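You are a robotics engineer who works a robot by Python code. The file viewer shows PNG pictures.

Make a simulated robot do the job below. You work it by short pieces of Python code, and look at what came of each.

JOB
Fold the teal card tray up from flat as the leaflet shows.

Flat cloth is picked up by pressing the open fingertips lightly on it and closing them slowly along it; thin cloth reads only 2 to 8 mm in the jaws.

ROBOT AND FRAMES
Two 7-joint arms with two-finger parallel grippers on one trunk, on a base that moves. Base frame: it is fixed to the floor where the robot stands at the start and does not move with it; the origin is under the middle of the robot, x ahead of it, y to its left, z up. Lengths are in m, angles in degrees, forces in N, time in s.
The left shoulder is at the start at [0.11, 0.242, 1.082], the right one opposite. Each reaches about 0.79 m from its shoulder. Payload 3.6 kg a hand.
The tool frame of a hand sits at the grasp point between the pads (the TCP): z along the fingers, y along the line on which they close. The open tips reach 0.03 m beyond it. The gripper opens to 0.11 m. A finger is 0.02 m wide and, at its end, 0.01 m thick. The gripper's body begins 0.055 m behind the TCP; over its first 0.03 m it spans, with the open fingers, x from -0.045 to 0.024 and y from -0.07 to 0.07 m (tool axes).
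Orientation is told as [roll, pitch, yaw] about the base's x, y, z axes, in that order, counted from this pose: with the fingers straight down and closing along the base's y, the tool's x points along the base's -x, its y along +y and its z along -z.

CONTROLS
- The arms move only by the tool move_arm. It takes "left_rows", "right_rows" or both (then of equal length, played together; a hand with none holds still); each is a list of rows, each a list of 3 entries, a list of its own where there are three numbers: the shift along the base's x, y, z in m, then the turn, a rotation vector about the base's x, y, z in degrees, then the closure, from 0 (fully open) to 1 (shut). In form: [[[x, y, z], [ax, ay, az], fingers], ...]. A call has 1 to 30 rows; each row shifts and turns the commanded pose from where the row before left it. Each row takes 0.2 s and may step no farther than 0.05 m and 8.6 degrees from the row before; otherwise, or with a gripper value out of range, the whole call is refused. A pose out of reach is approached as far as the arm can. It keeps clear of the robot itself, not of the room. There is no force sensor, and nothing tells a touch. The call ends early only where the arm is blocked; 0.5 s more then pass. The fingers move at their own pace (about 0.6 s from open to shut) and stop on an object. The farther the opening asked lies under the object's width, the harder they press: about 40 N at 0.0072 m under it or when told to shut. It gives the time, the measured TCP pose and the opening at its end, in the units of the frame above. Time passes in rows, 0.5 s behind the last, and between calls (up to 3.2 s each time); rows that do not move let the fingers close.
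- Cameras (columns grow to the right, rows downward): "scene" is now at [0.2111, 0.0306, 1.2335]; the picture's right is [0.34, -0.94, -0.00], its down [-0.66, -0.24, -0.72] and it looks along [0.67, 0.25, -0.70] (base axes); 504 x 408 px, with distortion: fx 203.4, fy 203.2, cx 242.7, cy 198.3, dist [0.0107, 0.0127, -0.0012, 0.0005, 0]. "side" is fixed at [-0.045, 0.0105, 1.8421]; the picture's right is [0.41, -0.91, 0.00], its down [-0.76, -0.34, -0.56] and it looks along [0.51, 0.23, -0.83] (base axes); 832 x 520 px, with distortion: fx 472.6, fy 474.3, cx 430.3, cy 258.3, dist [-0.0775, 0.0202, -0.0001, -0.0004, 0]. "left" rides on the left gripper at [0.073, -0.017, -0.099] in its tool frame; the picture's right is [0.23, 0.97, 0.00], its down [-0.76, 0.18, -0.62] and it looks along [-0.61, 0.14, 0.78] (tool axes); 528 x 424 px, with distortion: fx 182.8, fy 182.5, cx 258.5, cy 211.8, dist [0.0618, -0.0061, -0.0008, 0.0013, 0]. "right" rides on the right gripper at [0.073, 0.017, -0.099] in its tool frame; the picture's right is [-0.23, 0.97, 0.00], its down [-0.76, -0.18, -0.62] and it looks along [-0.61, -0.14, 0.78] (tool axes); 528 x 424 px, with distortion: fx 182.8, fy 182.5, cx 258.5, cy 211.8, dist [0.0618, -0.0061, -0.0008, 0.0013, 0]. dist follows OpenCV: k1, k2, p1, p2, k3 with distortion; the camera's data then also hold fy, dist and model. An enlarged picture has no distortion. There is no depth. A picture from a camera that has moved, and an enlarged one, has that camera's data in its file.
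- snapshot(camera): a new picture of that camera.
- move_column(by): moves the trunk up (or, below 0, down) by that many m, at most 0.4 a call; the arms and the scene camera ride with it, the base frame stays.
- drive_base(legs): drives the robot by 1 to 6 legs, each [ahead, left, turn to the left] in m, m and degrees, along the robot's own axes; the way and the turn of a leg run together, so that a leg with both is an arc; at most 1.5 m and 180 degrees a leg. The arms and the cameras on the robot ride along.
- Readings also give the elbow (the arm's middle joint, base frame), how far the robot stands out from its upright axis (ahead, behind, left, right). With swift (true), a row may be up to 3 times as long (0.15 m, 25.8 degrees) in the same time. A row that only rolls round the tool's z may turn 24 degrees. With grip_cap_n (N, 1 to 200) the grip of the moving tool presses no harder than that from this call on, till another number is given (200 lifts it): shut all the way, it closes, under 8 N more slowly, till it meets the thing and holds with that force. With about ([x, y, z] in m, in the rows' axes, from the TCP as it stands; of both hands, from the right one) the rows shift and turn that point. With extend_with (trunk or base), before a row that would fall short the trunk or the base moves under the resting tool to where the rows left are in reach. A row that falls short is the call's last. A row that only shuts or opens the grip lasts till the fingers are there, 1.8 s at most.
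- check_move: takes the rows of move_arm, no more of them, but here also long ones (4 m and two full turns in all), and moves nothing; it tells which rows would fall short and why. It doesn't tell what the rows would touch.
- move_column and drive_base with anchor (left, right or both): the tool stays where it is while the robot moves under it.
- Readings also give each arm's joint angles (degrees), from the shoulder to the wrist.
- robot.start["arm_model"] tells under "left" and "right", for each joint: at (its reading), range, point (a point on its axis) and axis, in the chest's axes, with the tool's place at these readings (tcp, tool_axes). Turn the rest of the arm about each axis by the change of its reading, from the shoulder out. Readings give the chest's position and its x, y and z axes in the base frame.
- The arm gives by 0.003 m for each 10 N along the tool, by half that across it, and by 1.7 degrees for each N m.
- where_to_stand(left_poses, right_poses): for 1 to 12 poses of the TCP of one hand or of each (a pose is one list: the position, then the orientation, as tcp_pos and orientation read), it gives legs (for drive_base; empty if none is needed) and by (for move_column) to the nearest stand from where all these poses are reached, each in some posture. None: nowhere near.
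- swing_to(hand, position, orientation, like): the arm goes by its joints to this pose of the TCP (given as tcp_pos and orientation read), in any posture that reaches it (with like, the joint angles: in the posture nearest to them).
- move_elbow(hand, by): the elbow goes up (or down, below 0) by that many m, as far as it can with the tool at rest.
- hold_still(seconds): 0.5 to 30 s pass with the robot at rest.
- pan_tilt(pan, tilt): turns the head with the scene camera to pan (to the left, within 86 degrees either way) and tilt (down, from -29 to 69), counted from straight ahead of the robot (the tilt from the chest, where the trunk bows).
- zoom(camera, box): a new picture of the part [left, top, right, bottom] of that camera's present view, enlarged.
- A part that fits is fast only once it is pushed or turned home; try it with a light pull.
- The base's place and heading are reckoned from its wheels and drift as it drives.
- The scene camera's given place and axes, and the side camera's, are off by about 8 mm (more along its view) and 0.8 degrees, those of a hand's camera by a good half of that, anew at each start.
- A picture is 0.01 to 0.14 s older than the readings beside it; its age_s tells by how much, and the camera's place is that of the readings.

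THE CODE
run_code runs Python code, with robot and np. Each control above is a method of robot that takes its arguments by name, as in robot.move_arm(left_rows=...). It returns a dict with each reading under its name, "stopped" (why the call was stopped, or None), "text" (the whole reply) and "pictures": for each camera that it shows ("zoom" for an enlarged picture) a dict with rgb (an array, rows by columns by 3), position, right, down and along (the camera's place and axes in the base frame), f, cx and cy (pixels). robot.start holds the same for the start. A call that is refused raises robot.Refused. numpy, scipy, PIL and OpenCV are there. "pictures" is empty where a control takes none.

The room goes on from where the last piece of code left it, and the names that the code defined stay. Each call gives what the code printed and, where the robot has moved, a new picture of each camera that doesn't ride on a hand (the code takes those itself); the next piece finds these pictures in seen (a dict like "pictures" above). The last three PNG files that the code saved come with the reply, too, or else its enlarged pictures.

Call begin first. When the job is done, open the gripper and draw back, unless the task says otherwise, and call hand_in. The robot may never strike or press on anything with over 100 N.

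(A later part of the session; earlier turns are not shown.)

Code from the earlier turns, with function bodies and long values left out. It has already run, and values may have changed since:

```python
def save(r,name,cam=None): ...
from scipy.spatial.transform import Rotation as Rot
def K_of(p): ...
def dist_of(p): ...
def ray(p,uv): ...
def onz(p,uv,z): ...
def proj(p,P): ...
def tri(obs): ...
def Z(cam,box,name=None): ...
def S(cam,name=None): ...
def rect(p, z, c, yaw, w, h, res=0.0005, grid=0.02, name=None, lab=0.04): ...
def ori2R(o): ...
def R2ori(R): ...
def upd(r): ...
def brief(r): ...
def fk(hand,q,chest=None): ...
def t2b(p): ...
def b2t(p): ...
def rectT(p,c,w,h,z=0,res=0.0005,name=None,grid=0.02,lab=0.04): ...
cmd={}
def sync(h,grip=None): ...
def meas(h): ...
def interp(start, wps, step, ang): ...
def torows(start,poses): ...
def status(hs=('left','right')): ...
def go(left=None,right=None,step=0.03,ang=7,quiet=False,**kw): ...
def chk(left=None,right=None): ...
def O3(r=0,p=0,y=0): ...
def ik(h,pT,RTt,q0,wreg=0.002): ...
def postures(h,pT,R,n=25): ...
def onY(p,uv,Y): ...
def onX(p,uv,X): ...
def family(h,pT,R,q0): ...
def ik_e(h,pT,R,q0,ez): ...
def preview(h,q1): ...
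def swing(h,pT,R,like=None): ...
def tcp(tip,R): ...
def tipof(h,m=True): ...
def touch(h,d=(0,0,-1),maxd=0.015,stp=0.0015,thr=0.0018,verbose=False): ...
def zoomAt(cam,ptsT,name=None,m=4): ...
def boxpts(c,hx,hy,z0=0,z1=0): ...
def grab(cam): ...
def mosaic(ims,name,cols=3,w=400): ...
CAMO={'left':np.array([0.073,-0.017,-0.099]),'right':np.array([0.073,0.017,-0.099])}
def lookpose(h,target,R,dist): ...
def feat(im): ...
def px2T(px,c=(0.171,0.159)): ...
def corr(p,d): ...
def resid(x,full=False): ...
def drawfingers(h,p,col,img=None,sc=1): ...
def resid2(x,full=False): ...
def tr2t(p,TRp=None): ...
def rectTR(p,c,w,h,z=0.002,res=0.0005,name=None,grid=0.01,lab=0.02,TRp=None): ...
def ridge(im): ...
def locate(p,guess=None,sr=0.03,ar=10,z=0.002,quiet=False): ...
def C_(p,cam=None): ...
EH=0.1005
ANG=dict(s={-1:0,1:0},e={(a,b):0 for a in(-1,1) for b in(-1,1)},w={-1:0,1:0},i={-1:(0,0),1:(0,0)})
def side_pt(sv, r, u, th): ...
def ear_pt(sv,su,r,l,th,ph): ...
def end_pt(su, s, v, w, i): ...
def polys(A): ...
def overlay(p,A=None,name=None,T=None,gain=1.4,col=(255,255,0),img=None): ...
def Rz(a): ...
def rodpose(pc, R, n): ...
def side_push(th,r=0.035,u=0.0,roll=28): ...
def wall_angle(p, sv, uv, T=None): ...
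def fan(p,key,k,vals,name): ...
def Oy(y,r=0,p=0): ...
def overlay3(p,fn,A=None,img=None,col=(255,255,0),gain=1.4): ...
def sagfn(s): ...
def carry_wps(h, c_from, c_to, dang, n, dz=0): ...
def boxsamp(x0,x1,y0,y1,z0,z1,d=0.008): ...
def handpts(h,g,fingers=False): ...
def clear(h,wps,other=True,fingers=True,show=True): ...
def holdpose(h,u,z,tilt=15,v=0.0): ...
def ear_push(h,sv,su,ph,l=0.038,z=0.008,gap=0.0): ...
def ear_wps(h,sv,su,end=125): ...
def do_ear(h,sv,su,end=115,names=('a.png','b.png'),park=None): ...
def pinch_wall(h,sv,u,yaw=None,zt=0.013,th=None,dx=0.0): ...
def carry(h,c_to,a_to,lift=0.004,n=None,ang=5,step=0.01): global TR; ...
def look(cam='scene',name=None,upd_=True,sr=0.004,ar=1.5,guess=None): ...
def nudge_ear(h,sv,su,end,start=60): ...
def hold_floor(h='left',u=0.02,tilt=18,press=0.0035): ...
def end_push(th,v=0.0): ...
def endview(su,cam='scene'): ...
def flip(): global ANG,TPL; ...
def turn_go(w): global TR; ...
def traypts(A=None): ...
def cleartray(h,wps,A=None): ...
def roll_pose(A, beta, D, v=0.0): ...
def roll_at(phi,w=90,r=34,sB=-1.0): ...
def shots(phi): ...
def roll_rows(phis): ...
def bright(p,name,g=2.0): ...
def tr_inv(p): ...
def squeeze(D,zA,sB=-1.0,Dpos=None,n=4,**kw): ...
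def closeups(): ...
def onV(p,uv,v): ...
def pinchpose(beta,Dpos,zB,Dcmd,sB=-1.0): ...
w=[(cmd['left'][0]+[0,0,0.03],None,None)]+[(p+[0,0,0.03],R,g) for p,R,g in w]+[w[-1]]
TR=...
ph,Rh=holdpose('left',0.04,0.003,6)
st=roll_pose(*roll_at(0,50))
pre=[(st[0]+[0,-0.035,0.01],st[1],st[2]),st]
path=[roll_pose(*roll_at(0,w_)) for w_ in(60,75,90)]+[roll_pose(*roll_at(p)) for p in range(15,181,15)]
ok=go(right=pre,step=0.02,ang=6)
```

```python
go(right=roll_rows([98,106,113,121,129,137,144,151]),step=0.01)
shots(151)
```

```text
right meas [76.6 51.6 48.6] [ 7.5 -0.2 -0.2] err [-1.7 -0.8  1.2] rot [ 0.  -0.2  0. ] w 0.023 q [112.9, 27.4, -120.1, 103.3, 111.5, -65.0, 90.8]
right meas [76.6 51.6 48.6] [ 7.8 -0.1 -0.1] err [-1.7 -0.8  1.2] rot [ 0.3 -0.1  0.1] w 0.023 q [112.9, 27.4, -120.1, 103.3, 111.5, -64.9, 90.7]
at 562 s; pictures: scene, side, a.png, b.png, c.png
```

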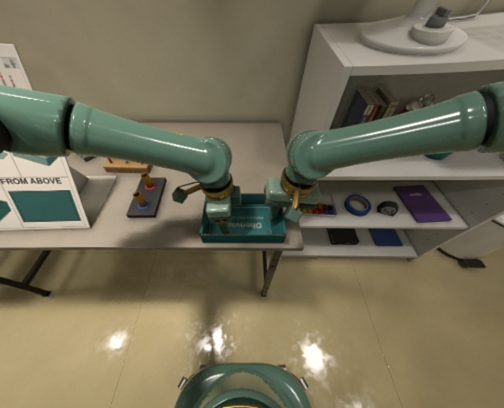

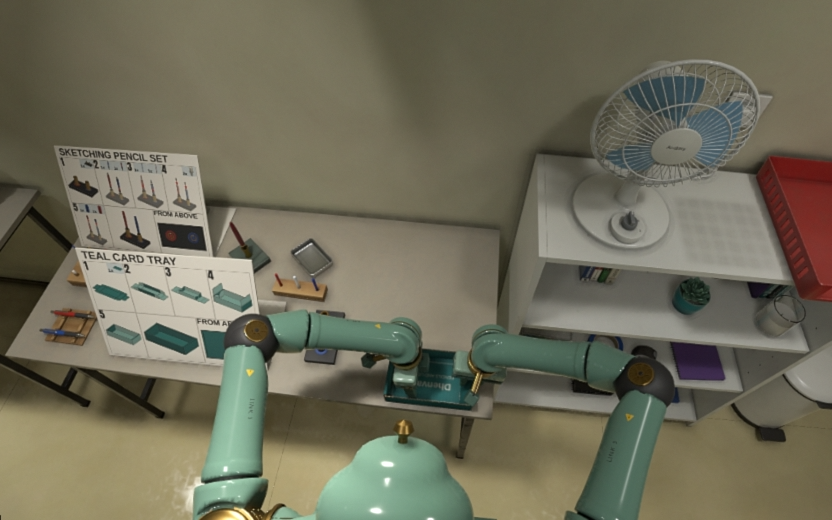

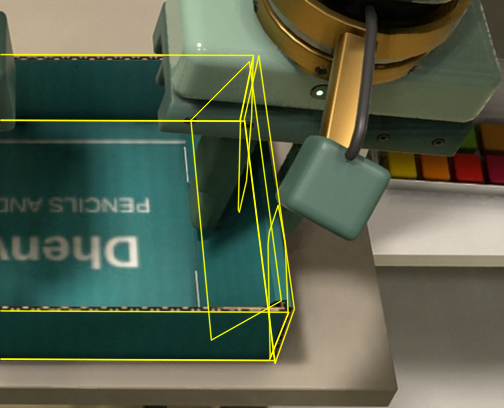

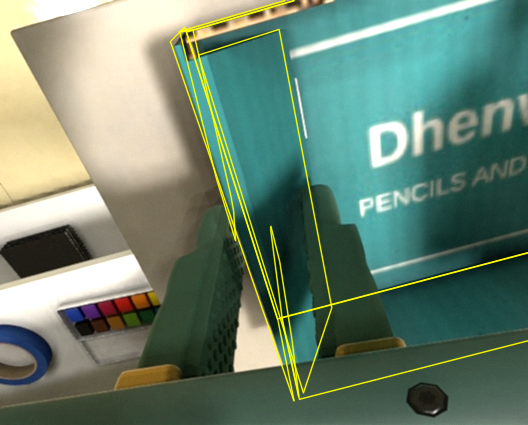

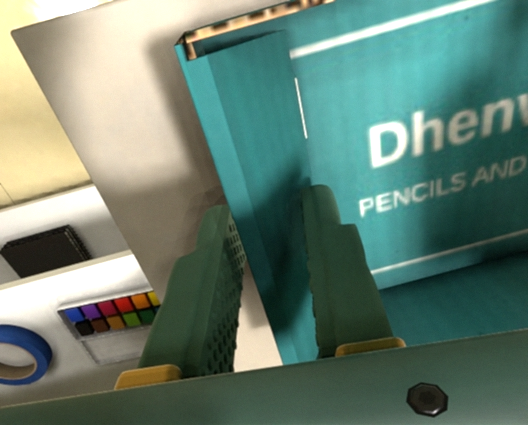

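```python
go(right=[pinchpose(86,24.5,15,27),pinchpose(88,27,12,27),pinchpose(90,29,8,30.5),pinchpose(90,30.5,4.0,30.5),pinchpose(90,30.5,4.0,30.5)+(2,)])
a,b=closeups();bright(a,'c.png')
go(right=[pinchpose(90,28,4,26),pinchpose(90,26,4,26),pinchpose(90,23.5,4,21),pinchpose(90,21,4,21),pinchpose(90,19,4,16),pinchpose(90,17.5,4,16),pinchpose(90,17.5,4,16)+(2,)])
a,b=closeups()
```

```text
right meas [76.4 59.7 35.5] [-0.1 -0.2 -0.1] err [-1.9 -0.5  1.5] rot [-0.1 -0.2  0.1] w 0.0303 q [113.2, 19.9, -123.0, 99.5, 112.7, -69.6, 96.1]
right meas [76.5 51.6 34.6] [ 0.5 -0.3 -0.1] err [-1.8 -2.1  0.6] rot [ 0.5 -0.3  0.1] w 0.0164 q [113.2, 21.6, -123.0, 100.4, 112.0, -69.2, 95.2]
at 565 s; pictures: scene, side, c.png, a.png, b.png
```

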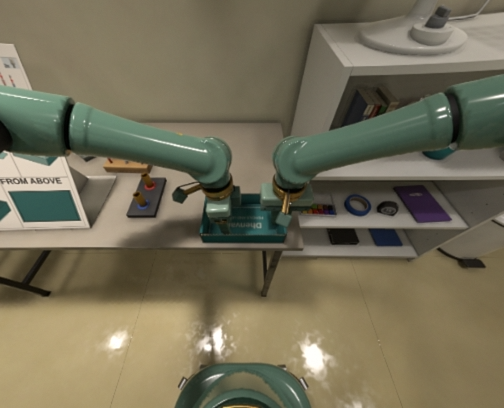

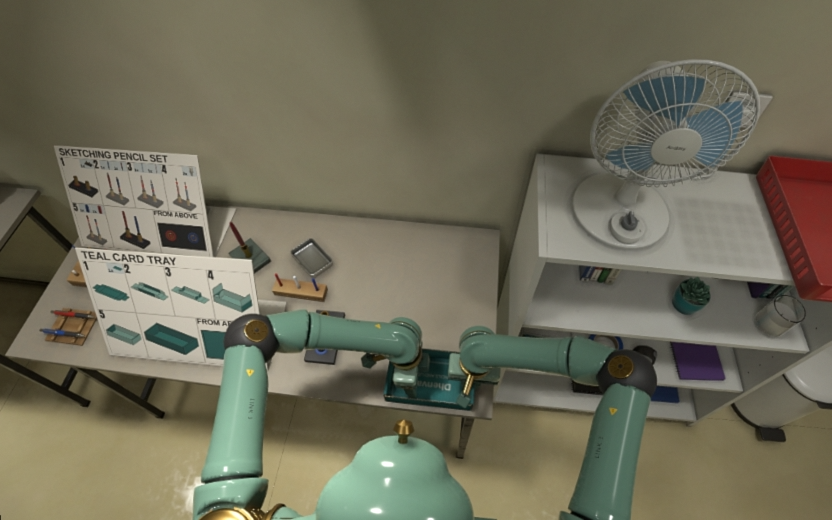

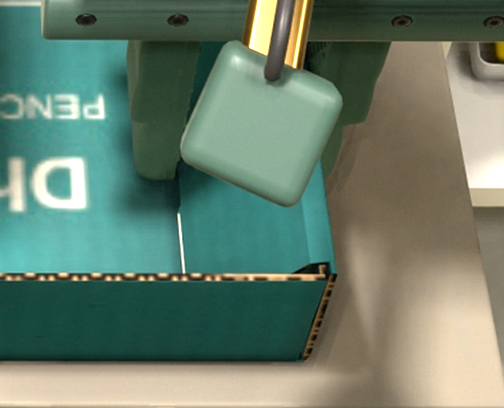

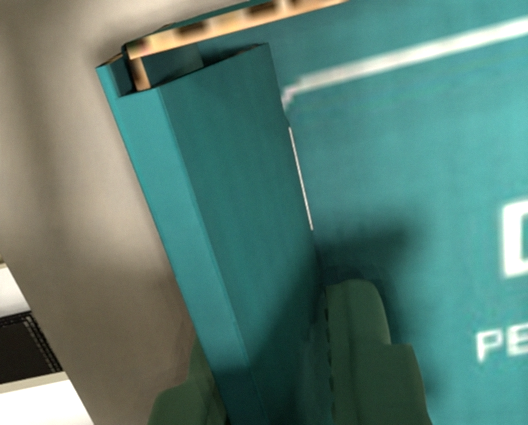

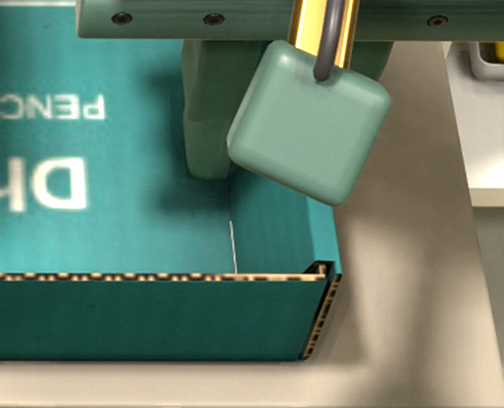

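```python
go(right=[pinchpose(90,15,4.3,11,sB=-0.5),pinchpose(90,12,4.5,7,sB=-0.5),pinchpose(90,9,4.5,3,sB=-0.5),pinchpose(90,7.5,4.5,3,sB=-0.5),pinchpose(90,7.5,4.5,3,sB=-0.5)+(4,)])
a,b=closeups()
c=C_(zoomAt('right',[tr2t((a_,-b_,c_)) for a_ in(0.015,0.064) for b_ in(0.08,0.105) for c_ in(0,0.05)]));bright(c,'c.png')
```

```text
right meas [76.8 49.5 34.7] [0.3 0.  0.1] err [-1.4  0.3  0.2] rot [ 0.3 -0.   0.3] w 0.0058 q [113.4, 22.1, -123.1, 100.6, 112.3, -69.5, 94.8]
at 567 s; pictures: scene, side, a.png, b.png, c.png
```

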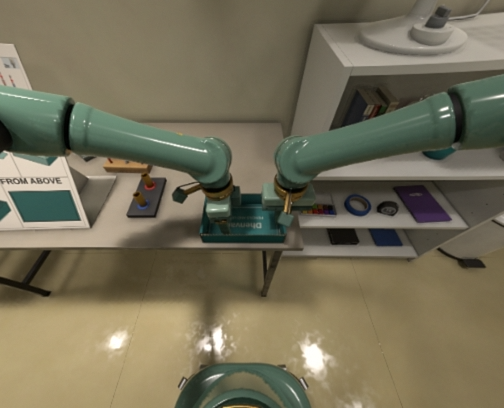

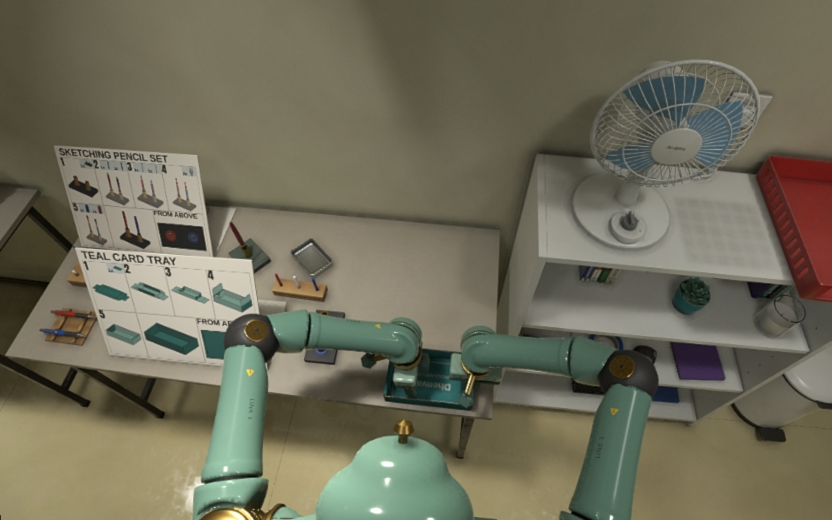

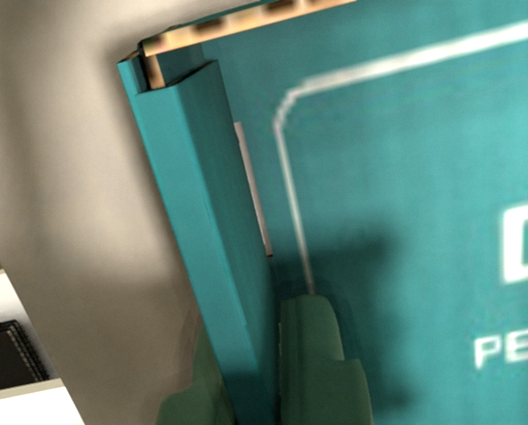

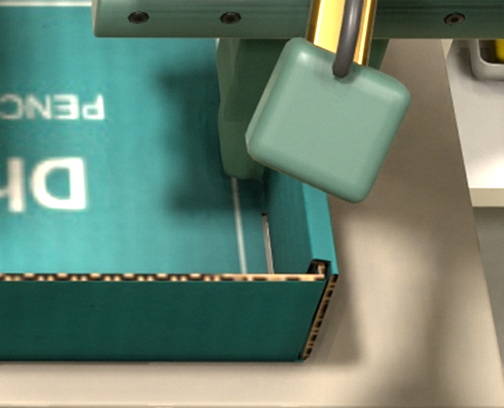

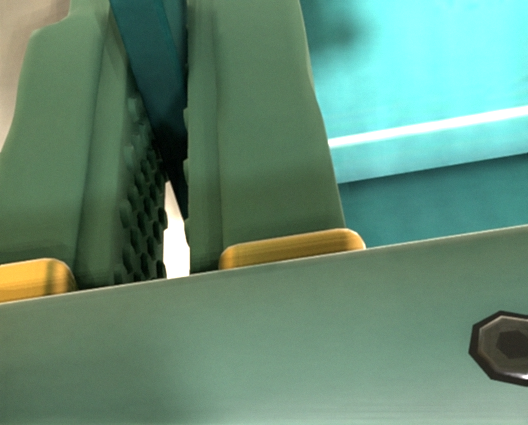

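```python
go(right=[(None,None,1-9/110),(None,None,1-9/110,2),(None,None,1-16/110),(None,None,1-30/110,3),(None,None,None,3)],quiet=True)
go(right=[(cmd['right'][0]+[0,0,0.07],None,None),((0.0,-0.10,0.14),O3(0,0,45),0)],step=0.015,quiet=True)
go(left=[(cmd['left'][0]+[0,0.005,0.08],None,None),((0.03,0.33,0.16),O3(0,0,-70),0)],step=0.015,quiet=True)
upd(robot.hold_still(seconds=5))
ANG['i'][-1]=(90,90)
zz=look('scene');bright(zz,'a.png',1.6)
def inspect(h,su,name):
    s=1 if h=='left' else -1
    Rl=Rz(TR['a'])@O3(0,-25,-90*s)
    p=lookpose(h,tr2t((0,su*0.095,0.015)),Rl,0.21)
    back=cmd[h][:]
    r=clear(h,[(p,Rl,0)]);print(p,cleartray(h,[(p,Rl,0)]))
    go(**{h:[(p,Rl,0)]},quiet=True);upd(robot.hold_still(seconds=1.5))
    z=C_(zoomAt(h,[tr2t((a,su*b,c)) for a in(-0.066,0.066) for b in(0.075,0.105) for c in(0,0.05)]));bright(z,name,2.0)
    go(**{h:[tuple(back)]},quiet=True)
inspect('left',-1,'b.png')
inspect('right',1,'c.png')
```

```text
tray [ 78.3 146.7] -0.0 score 0.81
left clear mm {'shelf': 139, 'holder': 122, 'posts': 81, 'leaflet': 141, 'table': 82, 'other': 120}
[0.0816 0.0819 0.1137] 102
right clear mm {'shelf': 139, 'holder': 174, 'posts': 177, 'leaflet': 317, 'table': 82, 'other': 63}
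[0.0816 0.2115 0.1137] 102
at 595 s; pictures: scene, side, a.png, b.png, c.png
```

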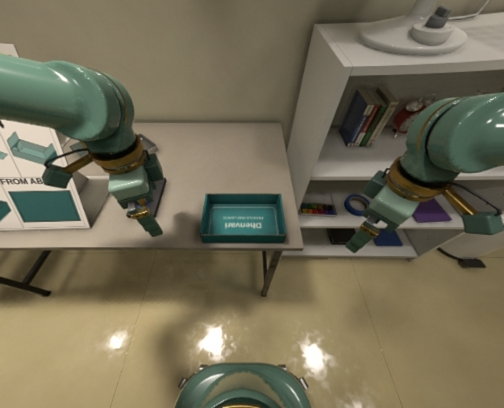

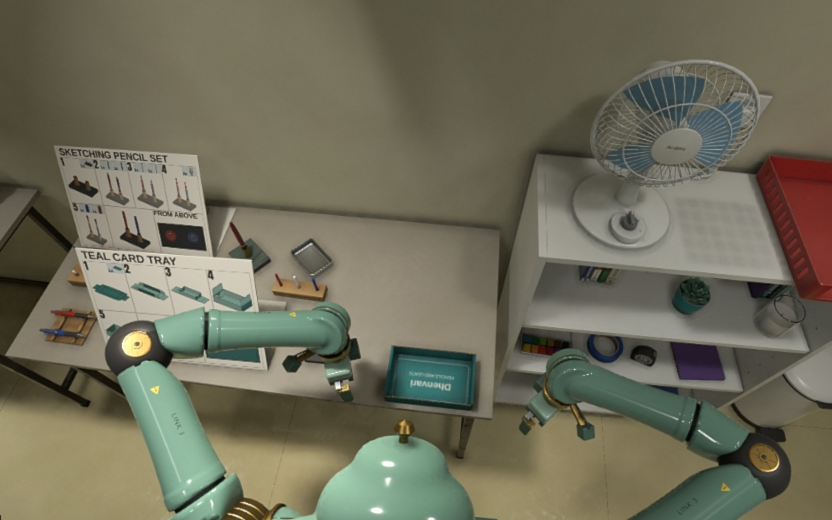

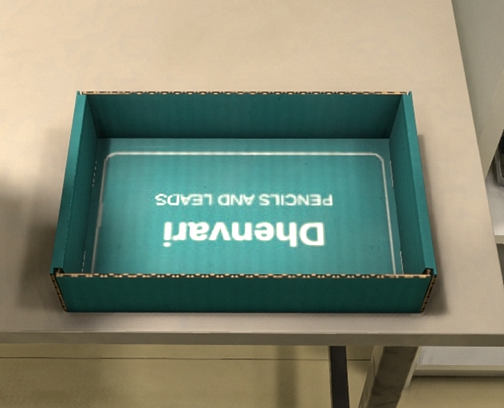

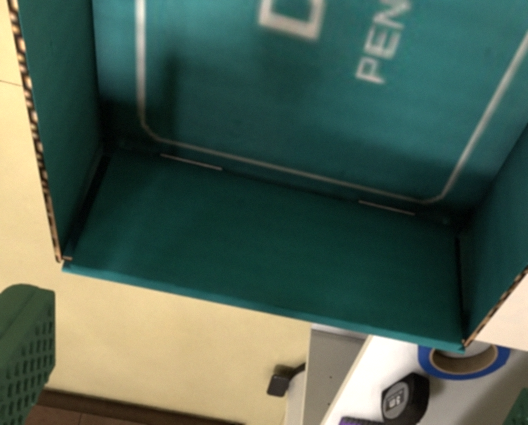

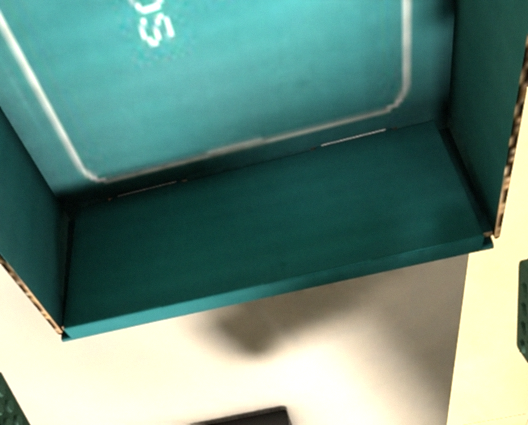

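```python
def tabshots(h,su):
    out=[]
    for v in(-0.0325,0.0325):
        z=C_(zoomAt(h,[tr2t((v+a,su*b,c)) for a in(-0.02,0.02) for b in(0.086,0.098) for c in(0,0.008)],m=2))
        im=z['rgb'].astype(float); out.append(np.clip(im*(110/im[...,1].mean()),0,255).astype(np.uint8))
    return out
h='left';su=-1
Rl=Rz(TR['a'])@O3(0,-30,-90)
p=lookpose(h,tr2t((0,su*0.095,0.0)),Rl,0.185)
backL=cmd[h][:]
clear(h,[(p,Rl,0)]);print(p,cleartray(h,[(p,Rl,0)]))
go(left=[(p,Rl,0)]);upd(robot.hold_still(seconds=1.5))
A1=tabshots(h,su); upd(robot.hold_still(seconds=30)); A2=tabshots(h,su)
mosaic(A1+A2,'a.png',cols=2,w=528)
go(left=[tuple(backL)],quiet=True)
h='right';su=1
Rl=Rz(TR['a'])@O3(0,-30,90)
p=lookpose(h,tr2t((0,su*0.095,0.0)),Rl,0.185)
backR=cmd[h][:]
clear(h,[(p,Rl,0)]);print(p,cleartray(h,[(p,Rl,0)]))
go(right=[(p,Rl,0)]);upd(robot.hold_still(seconds=1.5))
mosaic(tabshots(h,su),'b.png',cols=2,w=528)
go(right=[tuple(backR)],quiet=True)
```

```text
left clear mm {'shelf': 130, 'holder': 119, 'posts': 80, 'leaflet': 140, 'table': 47, 'other': 123}
[0.0833 0.0724 0.0784] 59
left meas [83.  70.4 78.7] [  0.2 -30.1 -89.8] err [-0.3 -2.   0.3] rot [-0.1 -0.2  0.3] w 0.1094 q [101.7, 12.3, -104.3, 89.8, 109.3, -53.3, -2.0]
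right clear mm {'shelf': 139, 'holder': 151, 'posts': 165, 'leaflet': 305, 'table': 47, 'other': 78}
[0.0833 0.2211 0.0784] 59
right meas [ 80.7 221.6  80.6] [  0.2 -29.7  89.9] err [-2.5  0.5  2.2] rot [-0.3  0.2 -0. ] w 0.1101 q [96.0, 15.3, -96.5, 92.0, 105.3, -61.5, 2.0]
at 639 s; pictures: scene, side, a.png, b.png
```

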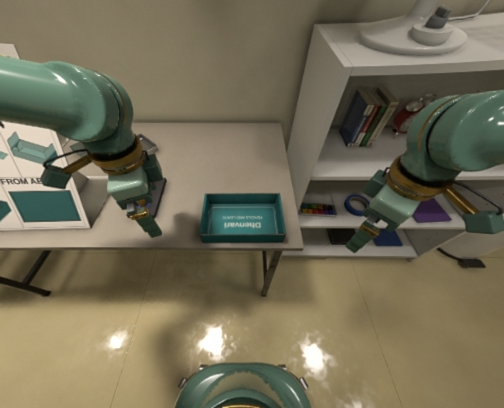

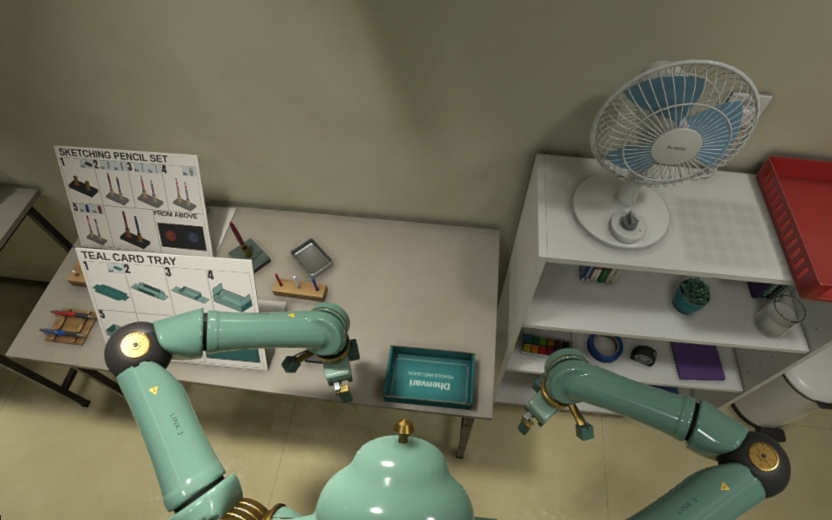

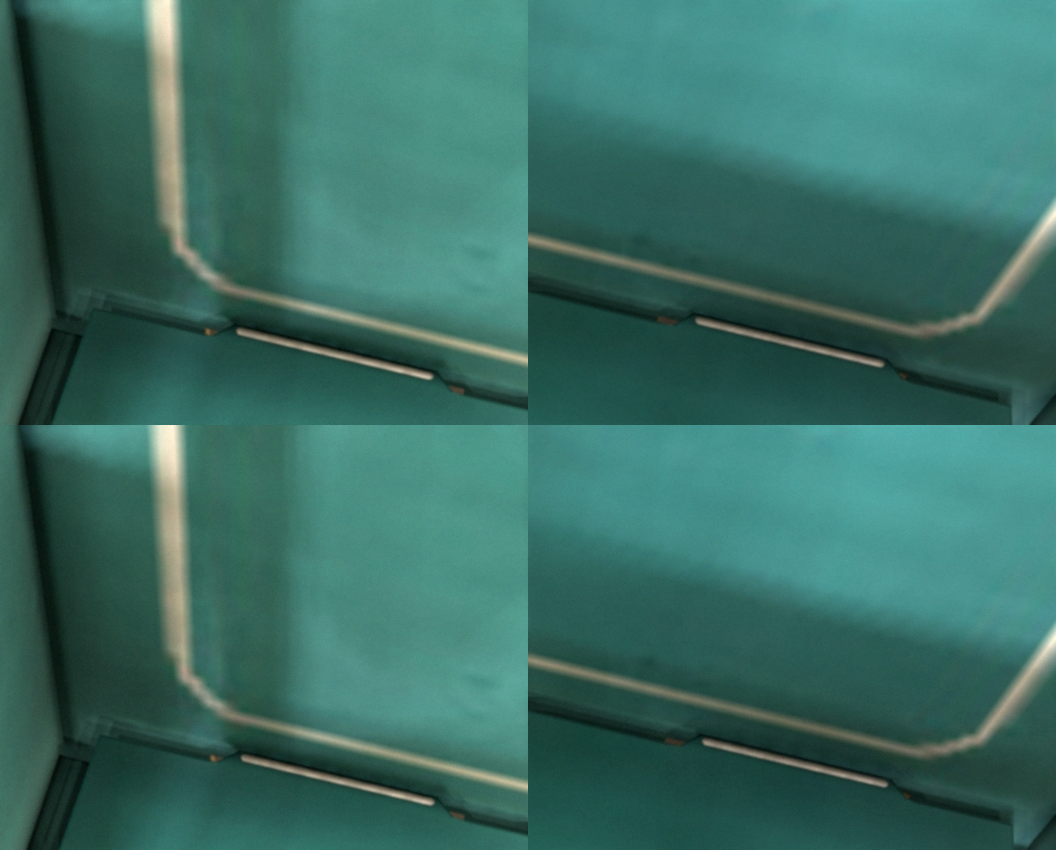

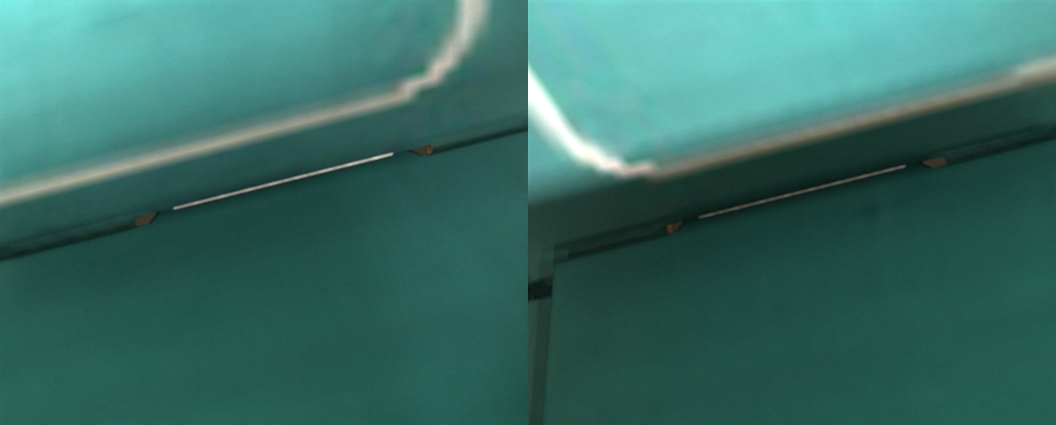

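```python
def press_top(h,su,press=0.003,tilt=10,v=0.0):
    s=1 if h=='left' else -1
    R=Rz(TR['a'])@Rot.from_euler('x',su*tilt,degrees=True).as_matrix()@O3(0,0,-90*s)
    tip=tr2t((v,su*0.095,0.056))
    print('tool z',R[:,2])
    w=[(tcp(tip+[0,0,0.04],R),R,1),(tcp(tip,R),R,1)]
    r=clear(h,w)
    if min(r['shelf'],r['other'],r['posts'],r['leaflet'])<0.012: print('too close');return
    go(**{h:w},step=0.02,quiet=True)
    touch(h,stp=0.001,thr=0.0015,maxd=0.012,verbose=True)
    go(**{h:[(cmd[h][0]+[0,0,-press],None,1,3)]})
    upd(robot.hold_still(seconds=1))
def look_tabs(h,su):
    s=1 if h=='left' else -1
    Rl=Rz(TR['a'])@O3(0,-30,-90*s); p=lookpose(h,tr2t((0,su*0.095,0.0)),Rl,0.185); back=cmd[h][:]
    r=clear(h,[(p,Rl,0)])
    if r['other']<0.015: print('too close'); return []
    go(**{h:[(p,Rl,0)]},quiet=True);upd(robot.hold_still(seconds=1.5))
    o=tabshots(h,su); go(**{h:[tuple(back)]},quiet=True); return o
look('scene')
press_top('right',-1,press=0.0025)
a=C_(zoomAt('scene',[tr2t((a_,-b_,c)) for a_ in(-0.064,0.064) for b_ in(0.06,0.105) for c in(0,0.05)]));bright(a,'b.png')
go(right=[(cmd['right'][0]+[0,0,0.008],None,1,3),(cmd['right'][0]+[0,0,0.05],None,1),tuple(backR)],step=0.02,quiet=True)
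look('scene')
A3=look_tabs('left',-1)
mosaic(A2+A3,'a.png',cols=2,w=528)
```

```text
tray [ 79.5 148.8] 0.4 score 0.81
tool z [ 0.0012 -0.1736 -0.9848]
right clear mm {'shelf': 119, 'holder': 299, 'posts': 298, 'leaflet': 404, 'table': 54, 'other': 140}
1.0 0.0 [77.4 53.8 55.4]
2.0 1.6 [79.6 53.4 56. ]
touch right tip [79.6 53.4 56. ] press mm 1.6
right meas [77.9 58.7 82.1] [ 0.2 10.2 90.7] err [-2.1 -0.3  1.1] rot [-0.2  0.2  0.3] w 0.0 q [112.8, 19.0, -111.8, 99.1, 121.5, -95.8, 17.2]
tray [ 79.4 148.8] 0.4 score 0.8
left clear mm {'shelf': 130, 'holder': 119, 'posts': 79, 'leaflet': 140, 'table': 47, 'other': 125}
at 656 s; pictures: scene, side, b.png, a.png
```

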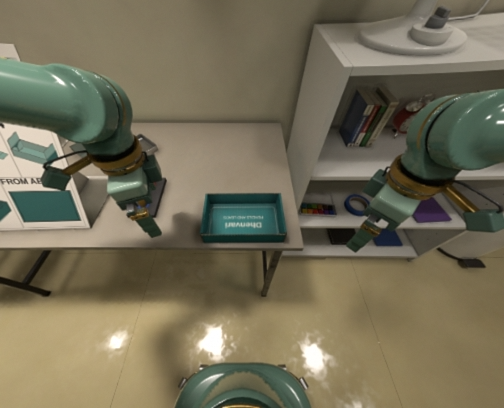

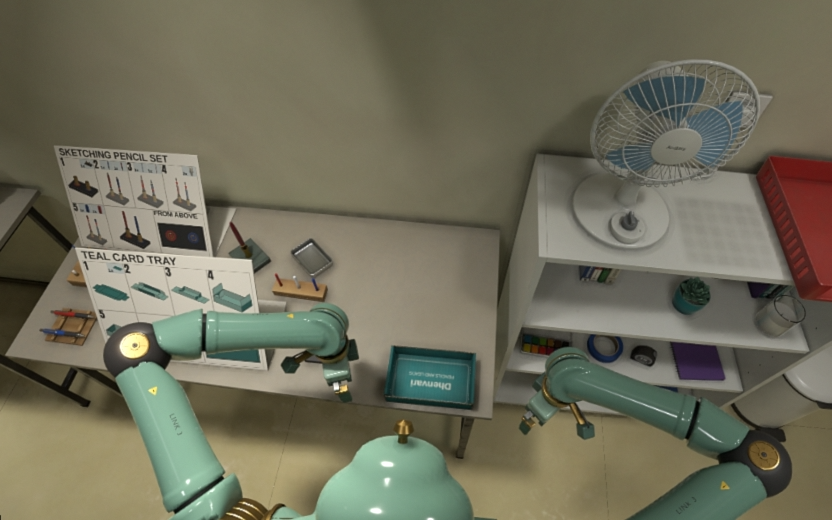

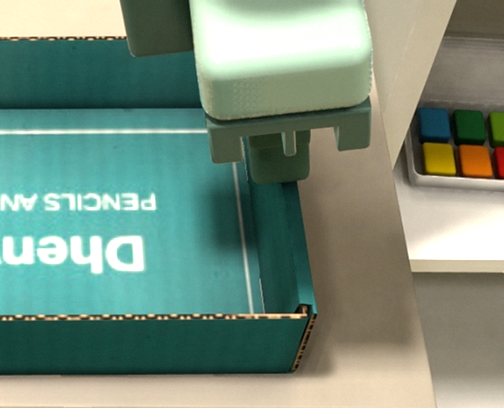

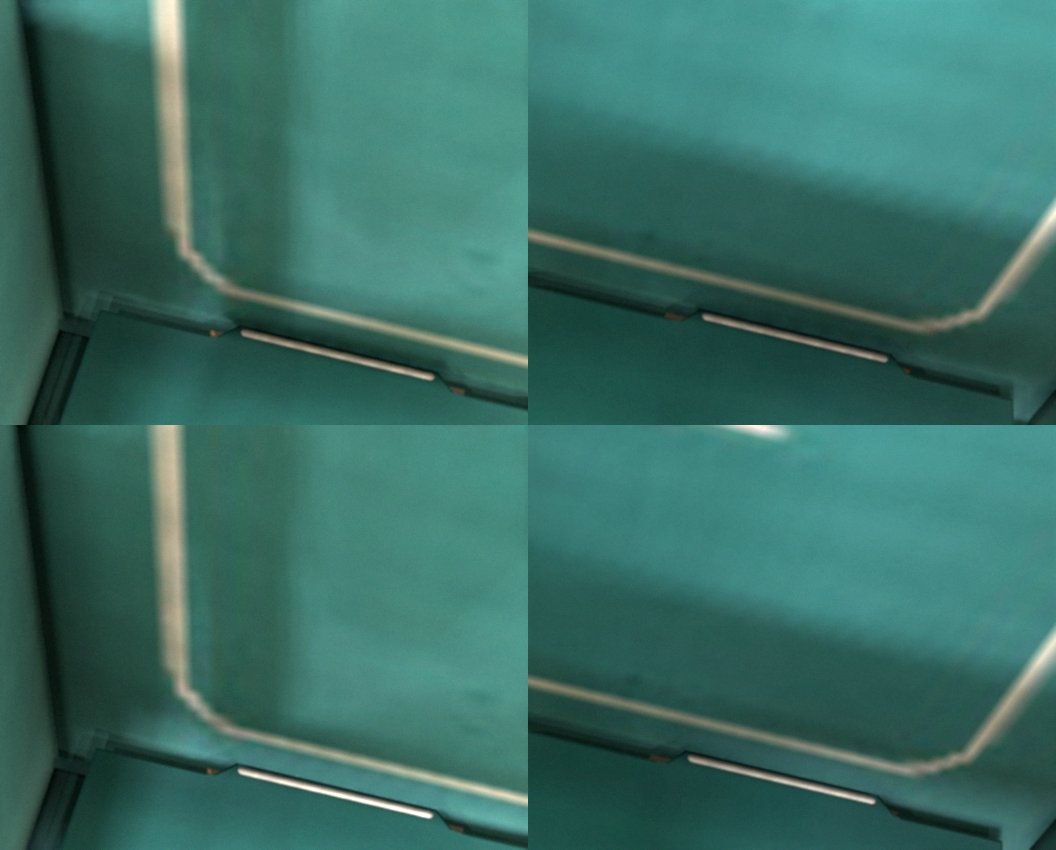

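```python
def look_tabs(h,su):
    s=1 if h=='left' else -1
    Rl=Rz(TR['a'])@O3(0,-30,-90*s); p=lookpose(h,tr2t((0,su*0.095,0.0)),Rl,0.197); back=cmd[h][:]
    r=clear(h,[(p,Rl,0)])
    if r['other']<0.015: print('too close'); return []
    go(**{h:[(p,Rl,0)]},quiet=True);upd(robot.hold_still(seconds=1.5))
    o=tabshots(h,su); go(**{h:[tuple(back)]},quiet=True); return o
def press_top(h,su,zend=0.045,tilt=10,v=0.0,u=0.095):
    s=1 if h=='left' else -1
    R=Rz(TR['a'])@Rot.from_euler('x',su*tilt,degrees=True).as_matrix()@O3(0,0,-90*s)
    tip=tr2t((v,su*u,0.056))
    w=[(tcp(tip+[0,0,0.04],R),R,1),(tcp(tip,R),R,1)]
    r=clear(h,w)
    if min(r['shelf'],r['other'],r['posts'],r['leaflet'])<0.012: print('too close');return
    go(**{h:w},step=0.02,quiet=True);upd(robot.hold_still(seconds=1))
    for z in np.arange(0.053,zend-1e-6,-0.001):
        tip[2]=z; go(**{h:[(tcp(tip,R),R,1,2)]},quiet=True); print(round(z*1000),np.round(tipof(h)*1000,1))
press_top('right',-1)
a=C_(zoomAt('scene',[tr2t((a_,-b_,c)) for a_ in(-0.064,0.064) for b_ in(0.06,0.105) for c in(0,0.05)]));bright(a,'b.png')
go(right=[(cmd['right'][0]+[0,0,0.010],None,1,4),(cmd['right'][0]+[0,0,0.05],None,1),tuple(backR)],step=0.02,quiet=True)
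look('scene')
A4=look_tabs('left',-1)
mosaic(A3+A4,'a.png',cols=2,w=528)
```

```text
right clear mm {'shelf': 119, 'holder': 299, 'posts': 298, 'leaflet': 404, 'table': 54, 'other': 140}
53 [79.  52.  54.4]
52 [77.7 52.4 53.4]
51 [78.2 53.  51.5]
50 [78.7 53.  51.6]
49 [78.  52.2 50.5]
48 [79.  52.7 49.4]
47 [79.4 52.6 49.1]
46 [79.5 52.6 49. ]
45 [79.3 53.7 49.7]
tray [ 79.6 146.8] 0.6 score 0.81
left clear mm {'shelf': 136, 'holder': 119, 'posts': 79, 'leaflet': 140, 'table': 56, 'other': 127}
at 675 s; pictures: scene, side, b.png, a.png
```

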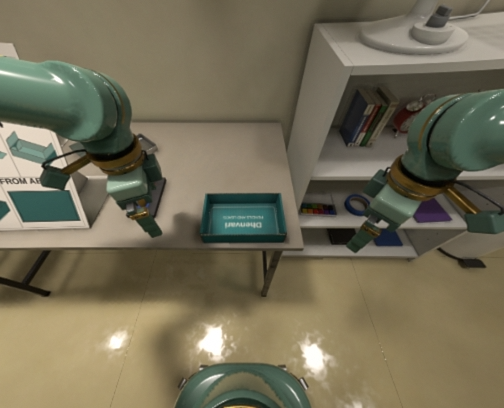

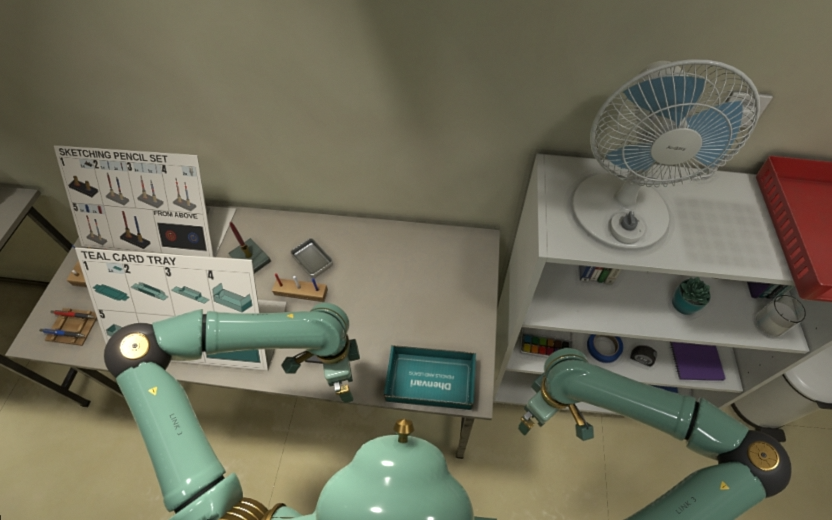

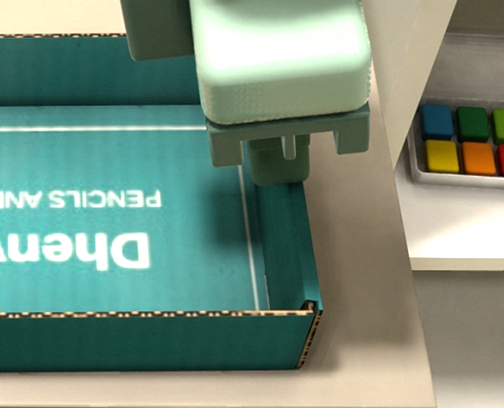

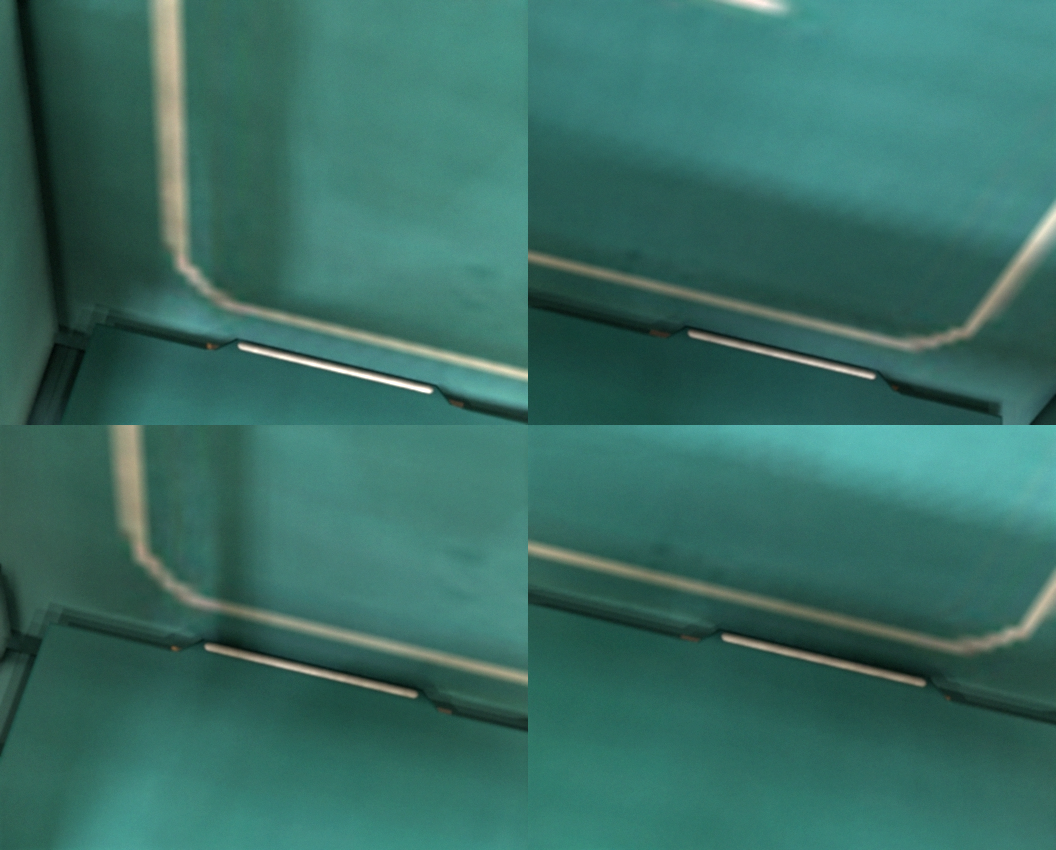

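```python
def steep(h,su,s_in=0.016,zc=0.14):
    s=1 if h=='left' else -1
    Rl=Rz(TR['a'])@O3(0,0,-90*s); p=tr2t((0,su*(EH-s_in),zc))-Rl@CAMO[h]; back=cmd[h][:]
    w=[(p+[0,0,0.06],Rl,0.5),(p,Rl,0.5)]
    r=clear(h,w); print(p)
    if min(r['shelf'],r['other'],r['posts'],r['leaflet'])<0.012: print('too close'); return [],[]
    go(**{h:w},step=0.02,quiet=True);upd(robot.hold_still(seconds=1.5))
    zs=[C_(zoomAt(h,[tr2t((v+a,su*b,c)) for a in(-0.018,0.018) for b in(0.086,0.1) for c in(0,0.004)],m=2)) for v in(-0.0325,0.0325)]
    go(**{h:[w[0],tuple(back)]},quiet=True)
    return zs
def norm(im): 
    im=im.astype(float); return np.clip(im*(110/im[...,1].mean()),0,255).astype(np.uint8)
go(right=[((-0.06,-0.20,0.16),O3(0,0,45),0)],quiet=True); backR=cmd['right'][:]
zsR=steep('left',-1)
go(left=[((-0.06,0.43,0.2),O3(0,0,-60),0)],quiet=True); backL=cmd['left'][:]
zsL=steep('right',1)
mosaic([norm(rectTR(z,(v,su*0.093),0.020,0.034,z=0.002,res=0.00005,grid=0.002,lab=0.004)) for zs,su in((zsR,-1),(zsL,1)) for z,v in zip(zs,(-0.0325,0.0325))],'a.png',cols=4,w=400)
```

```text
left clear mm {'shelf': 72, 'holder': 122, 'posts': 81, 'leaflet': 145, 'table': 11, 'other': 134}
[ 0.0983 -0.0105  0.041 ]
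STOPPED None ['left hand out of reach, approached as far as the arm can: row 20 (row 20: joint 2 at its end (1 is at the shoulder); short by 0.008 m and 0.0 degrees)']
left meas [99.9 -8.5 65.7] [  0.    0.1 -89.2] err [ 1.6  2.1 24.7] rot [0.1 0.  0.2] w 0.055 q [92.3, -23.6, -88.3, 41.9, 110.0, -104.0, 8.9]
right clear mm {'shelf': 168, 'holder': 75, 'posts': 59, 'leaflet': 197, 'table': 11, 'other': 94}
[0.095  0.3045 0.041 ]
at 700 s; pictures: scene, side, a.png
```

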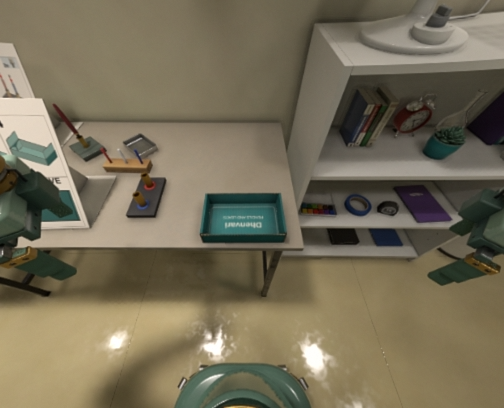

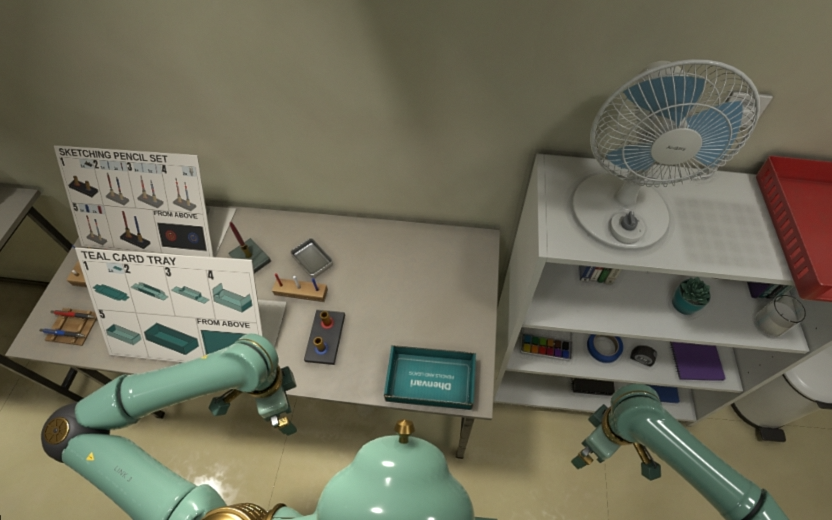

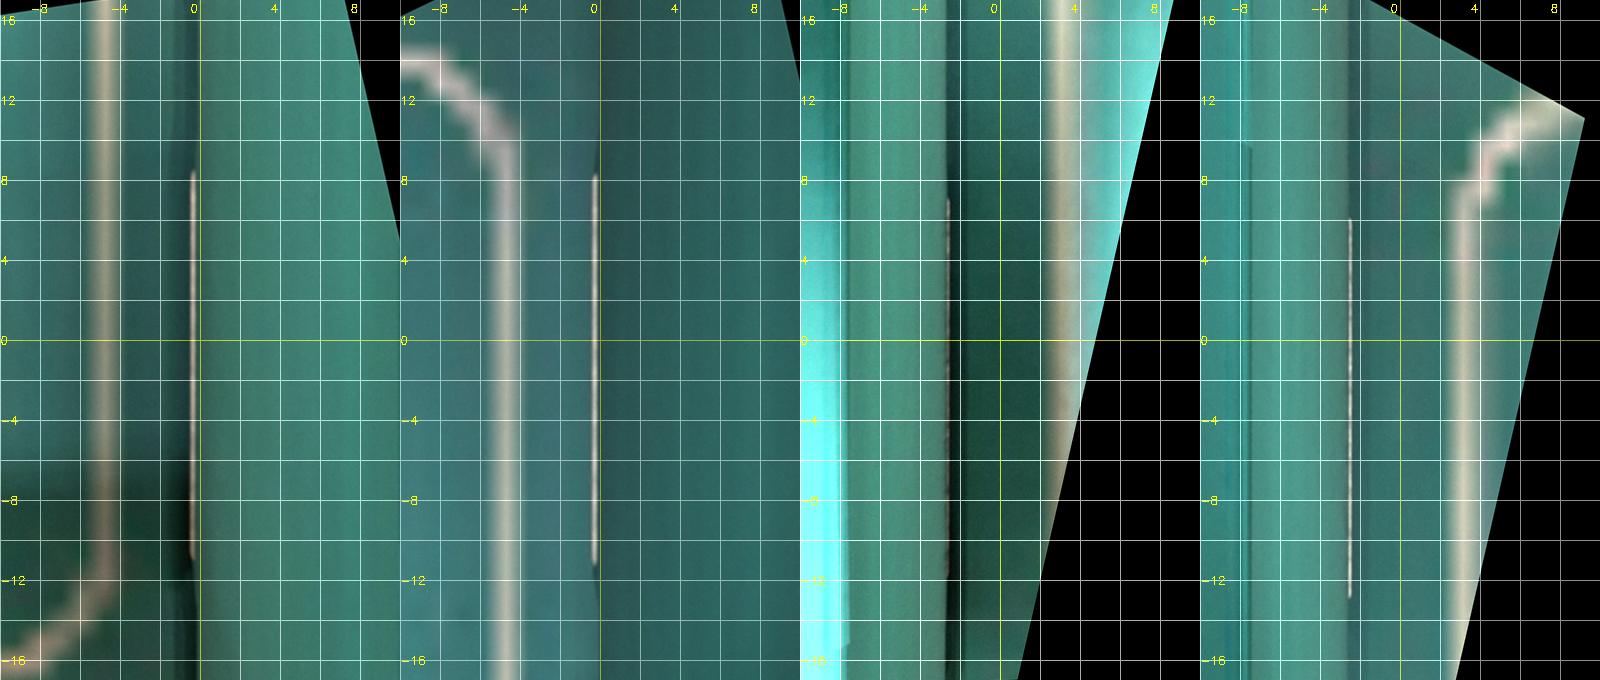

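```python
look('scene')
p,R,g=pinchpose(90,6.5,14,22)
w=[((0.0,-0.06,0.14),O3(0,0,20),g),(p+[0,0,0.06],R,g),(p,R,g)]
clear('right',w);chk(right=w)
go(right=w[:2],quiet=True);go(right=w[2:],step=0.012)
go(right=[(None,None,1-12/110,2),(None,None,1-7/110,2),(None,None,1-2/110),(None,None,None,4)],grip_cap_n=15)
a,b=closeups();bright(b,'c.png')
for k in range(4):
    go(right=[(cmd['right'][0]+[0,0,-0.002],None,None,2)])
upd(robot.hold_still(seconds=1));status(['right'])
a,b=closeups()
```

```text
tray [ 79.7 147. ] 0.6 score 0.8
right clear mm {'shelf': 130, 'holder': 284, 'posts': 291, 'leaflet': 431, 'table': 14, 'other': 284}
every row is in reach
right meas [81.1 47.  46.3] [ 0.2 -0.1  0.7] err [ 0.4 -1.7  2.3] rot [ 0.2 -0.1  0.1] w 0.0217 q [112.3, 22.7, -121.5, 99.8, 113.0, -71.6, 93.8]
right meas [81.  46.7 46.4] [0.2 0.  0.7] err [ 0.3 -2.1  2.4] rot [0.2 0.  0.1] w 0.006 q [112.3, 22.8, -121.4, 99.7, 113.1, -71.7, 93.7]
right meas [81.1 46.6 46.4] [0.2 0.  0.7] err [ 0.4 -2.1  4.4] rot [0.2 0.  0.1] w 0.006 q [112.2, 22.8, -121.4, 99.6, 113.1, -71.7, 93.6]
right meas [81.1 46.7 46.4] [0.2 0.  0.7] err [ 0.4 -2.   6.4] rot [0.2 0.  0.1] w 0.006 q [112.1, 22.7, -121.4, 99.5, 113.2, -71.7, 93.6]
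right meas [81.1 46.8 46.2] [ 0.1 -0.1  0.7] err [ 0.5 -1.9  8.2] rot [ 0.1 -0.1  0.1] w 0.0061 q [112.1, 22.6, -121.4, 99.3, 113.2, -71.8, 93.5]
right meas [79.8 48.1 44.4] [-0.2 -0.1  0.6] err [-0.9 -0.6  8.4] rot [-0.2 -0.1 -0. ] w 0.0066 q [112.0, 22.4, -121.4, 99.1, 113.2, -71.9, 93.6]
right meas [79.9 48.3 44.1] [-0.2 -0.1  0.6] err [-0.8 -0.5  8.1] rot [-0.2 -0.1 -0. ] w 0.0062 q [112.0, 22.4, -121.4, 99.1, 113.1, -71.9, 93.7]
at 711 s; pictures: scene, side, c.png, a.png, b.png
```

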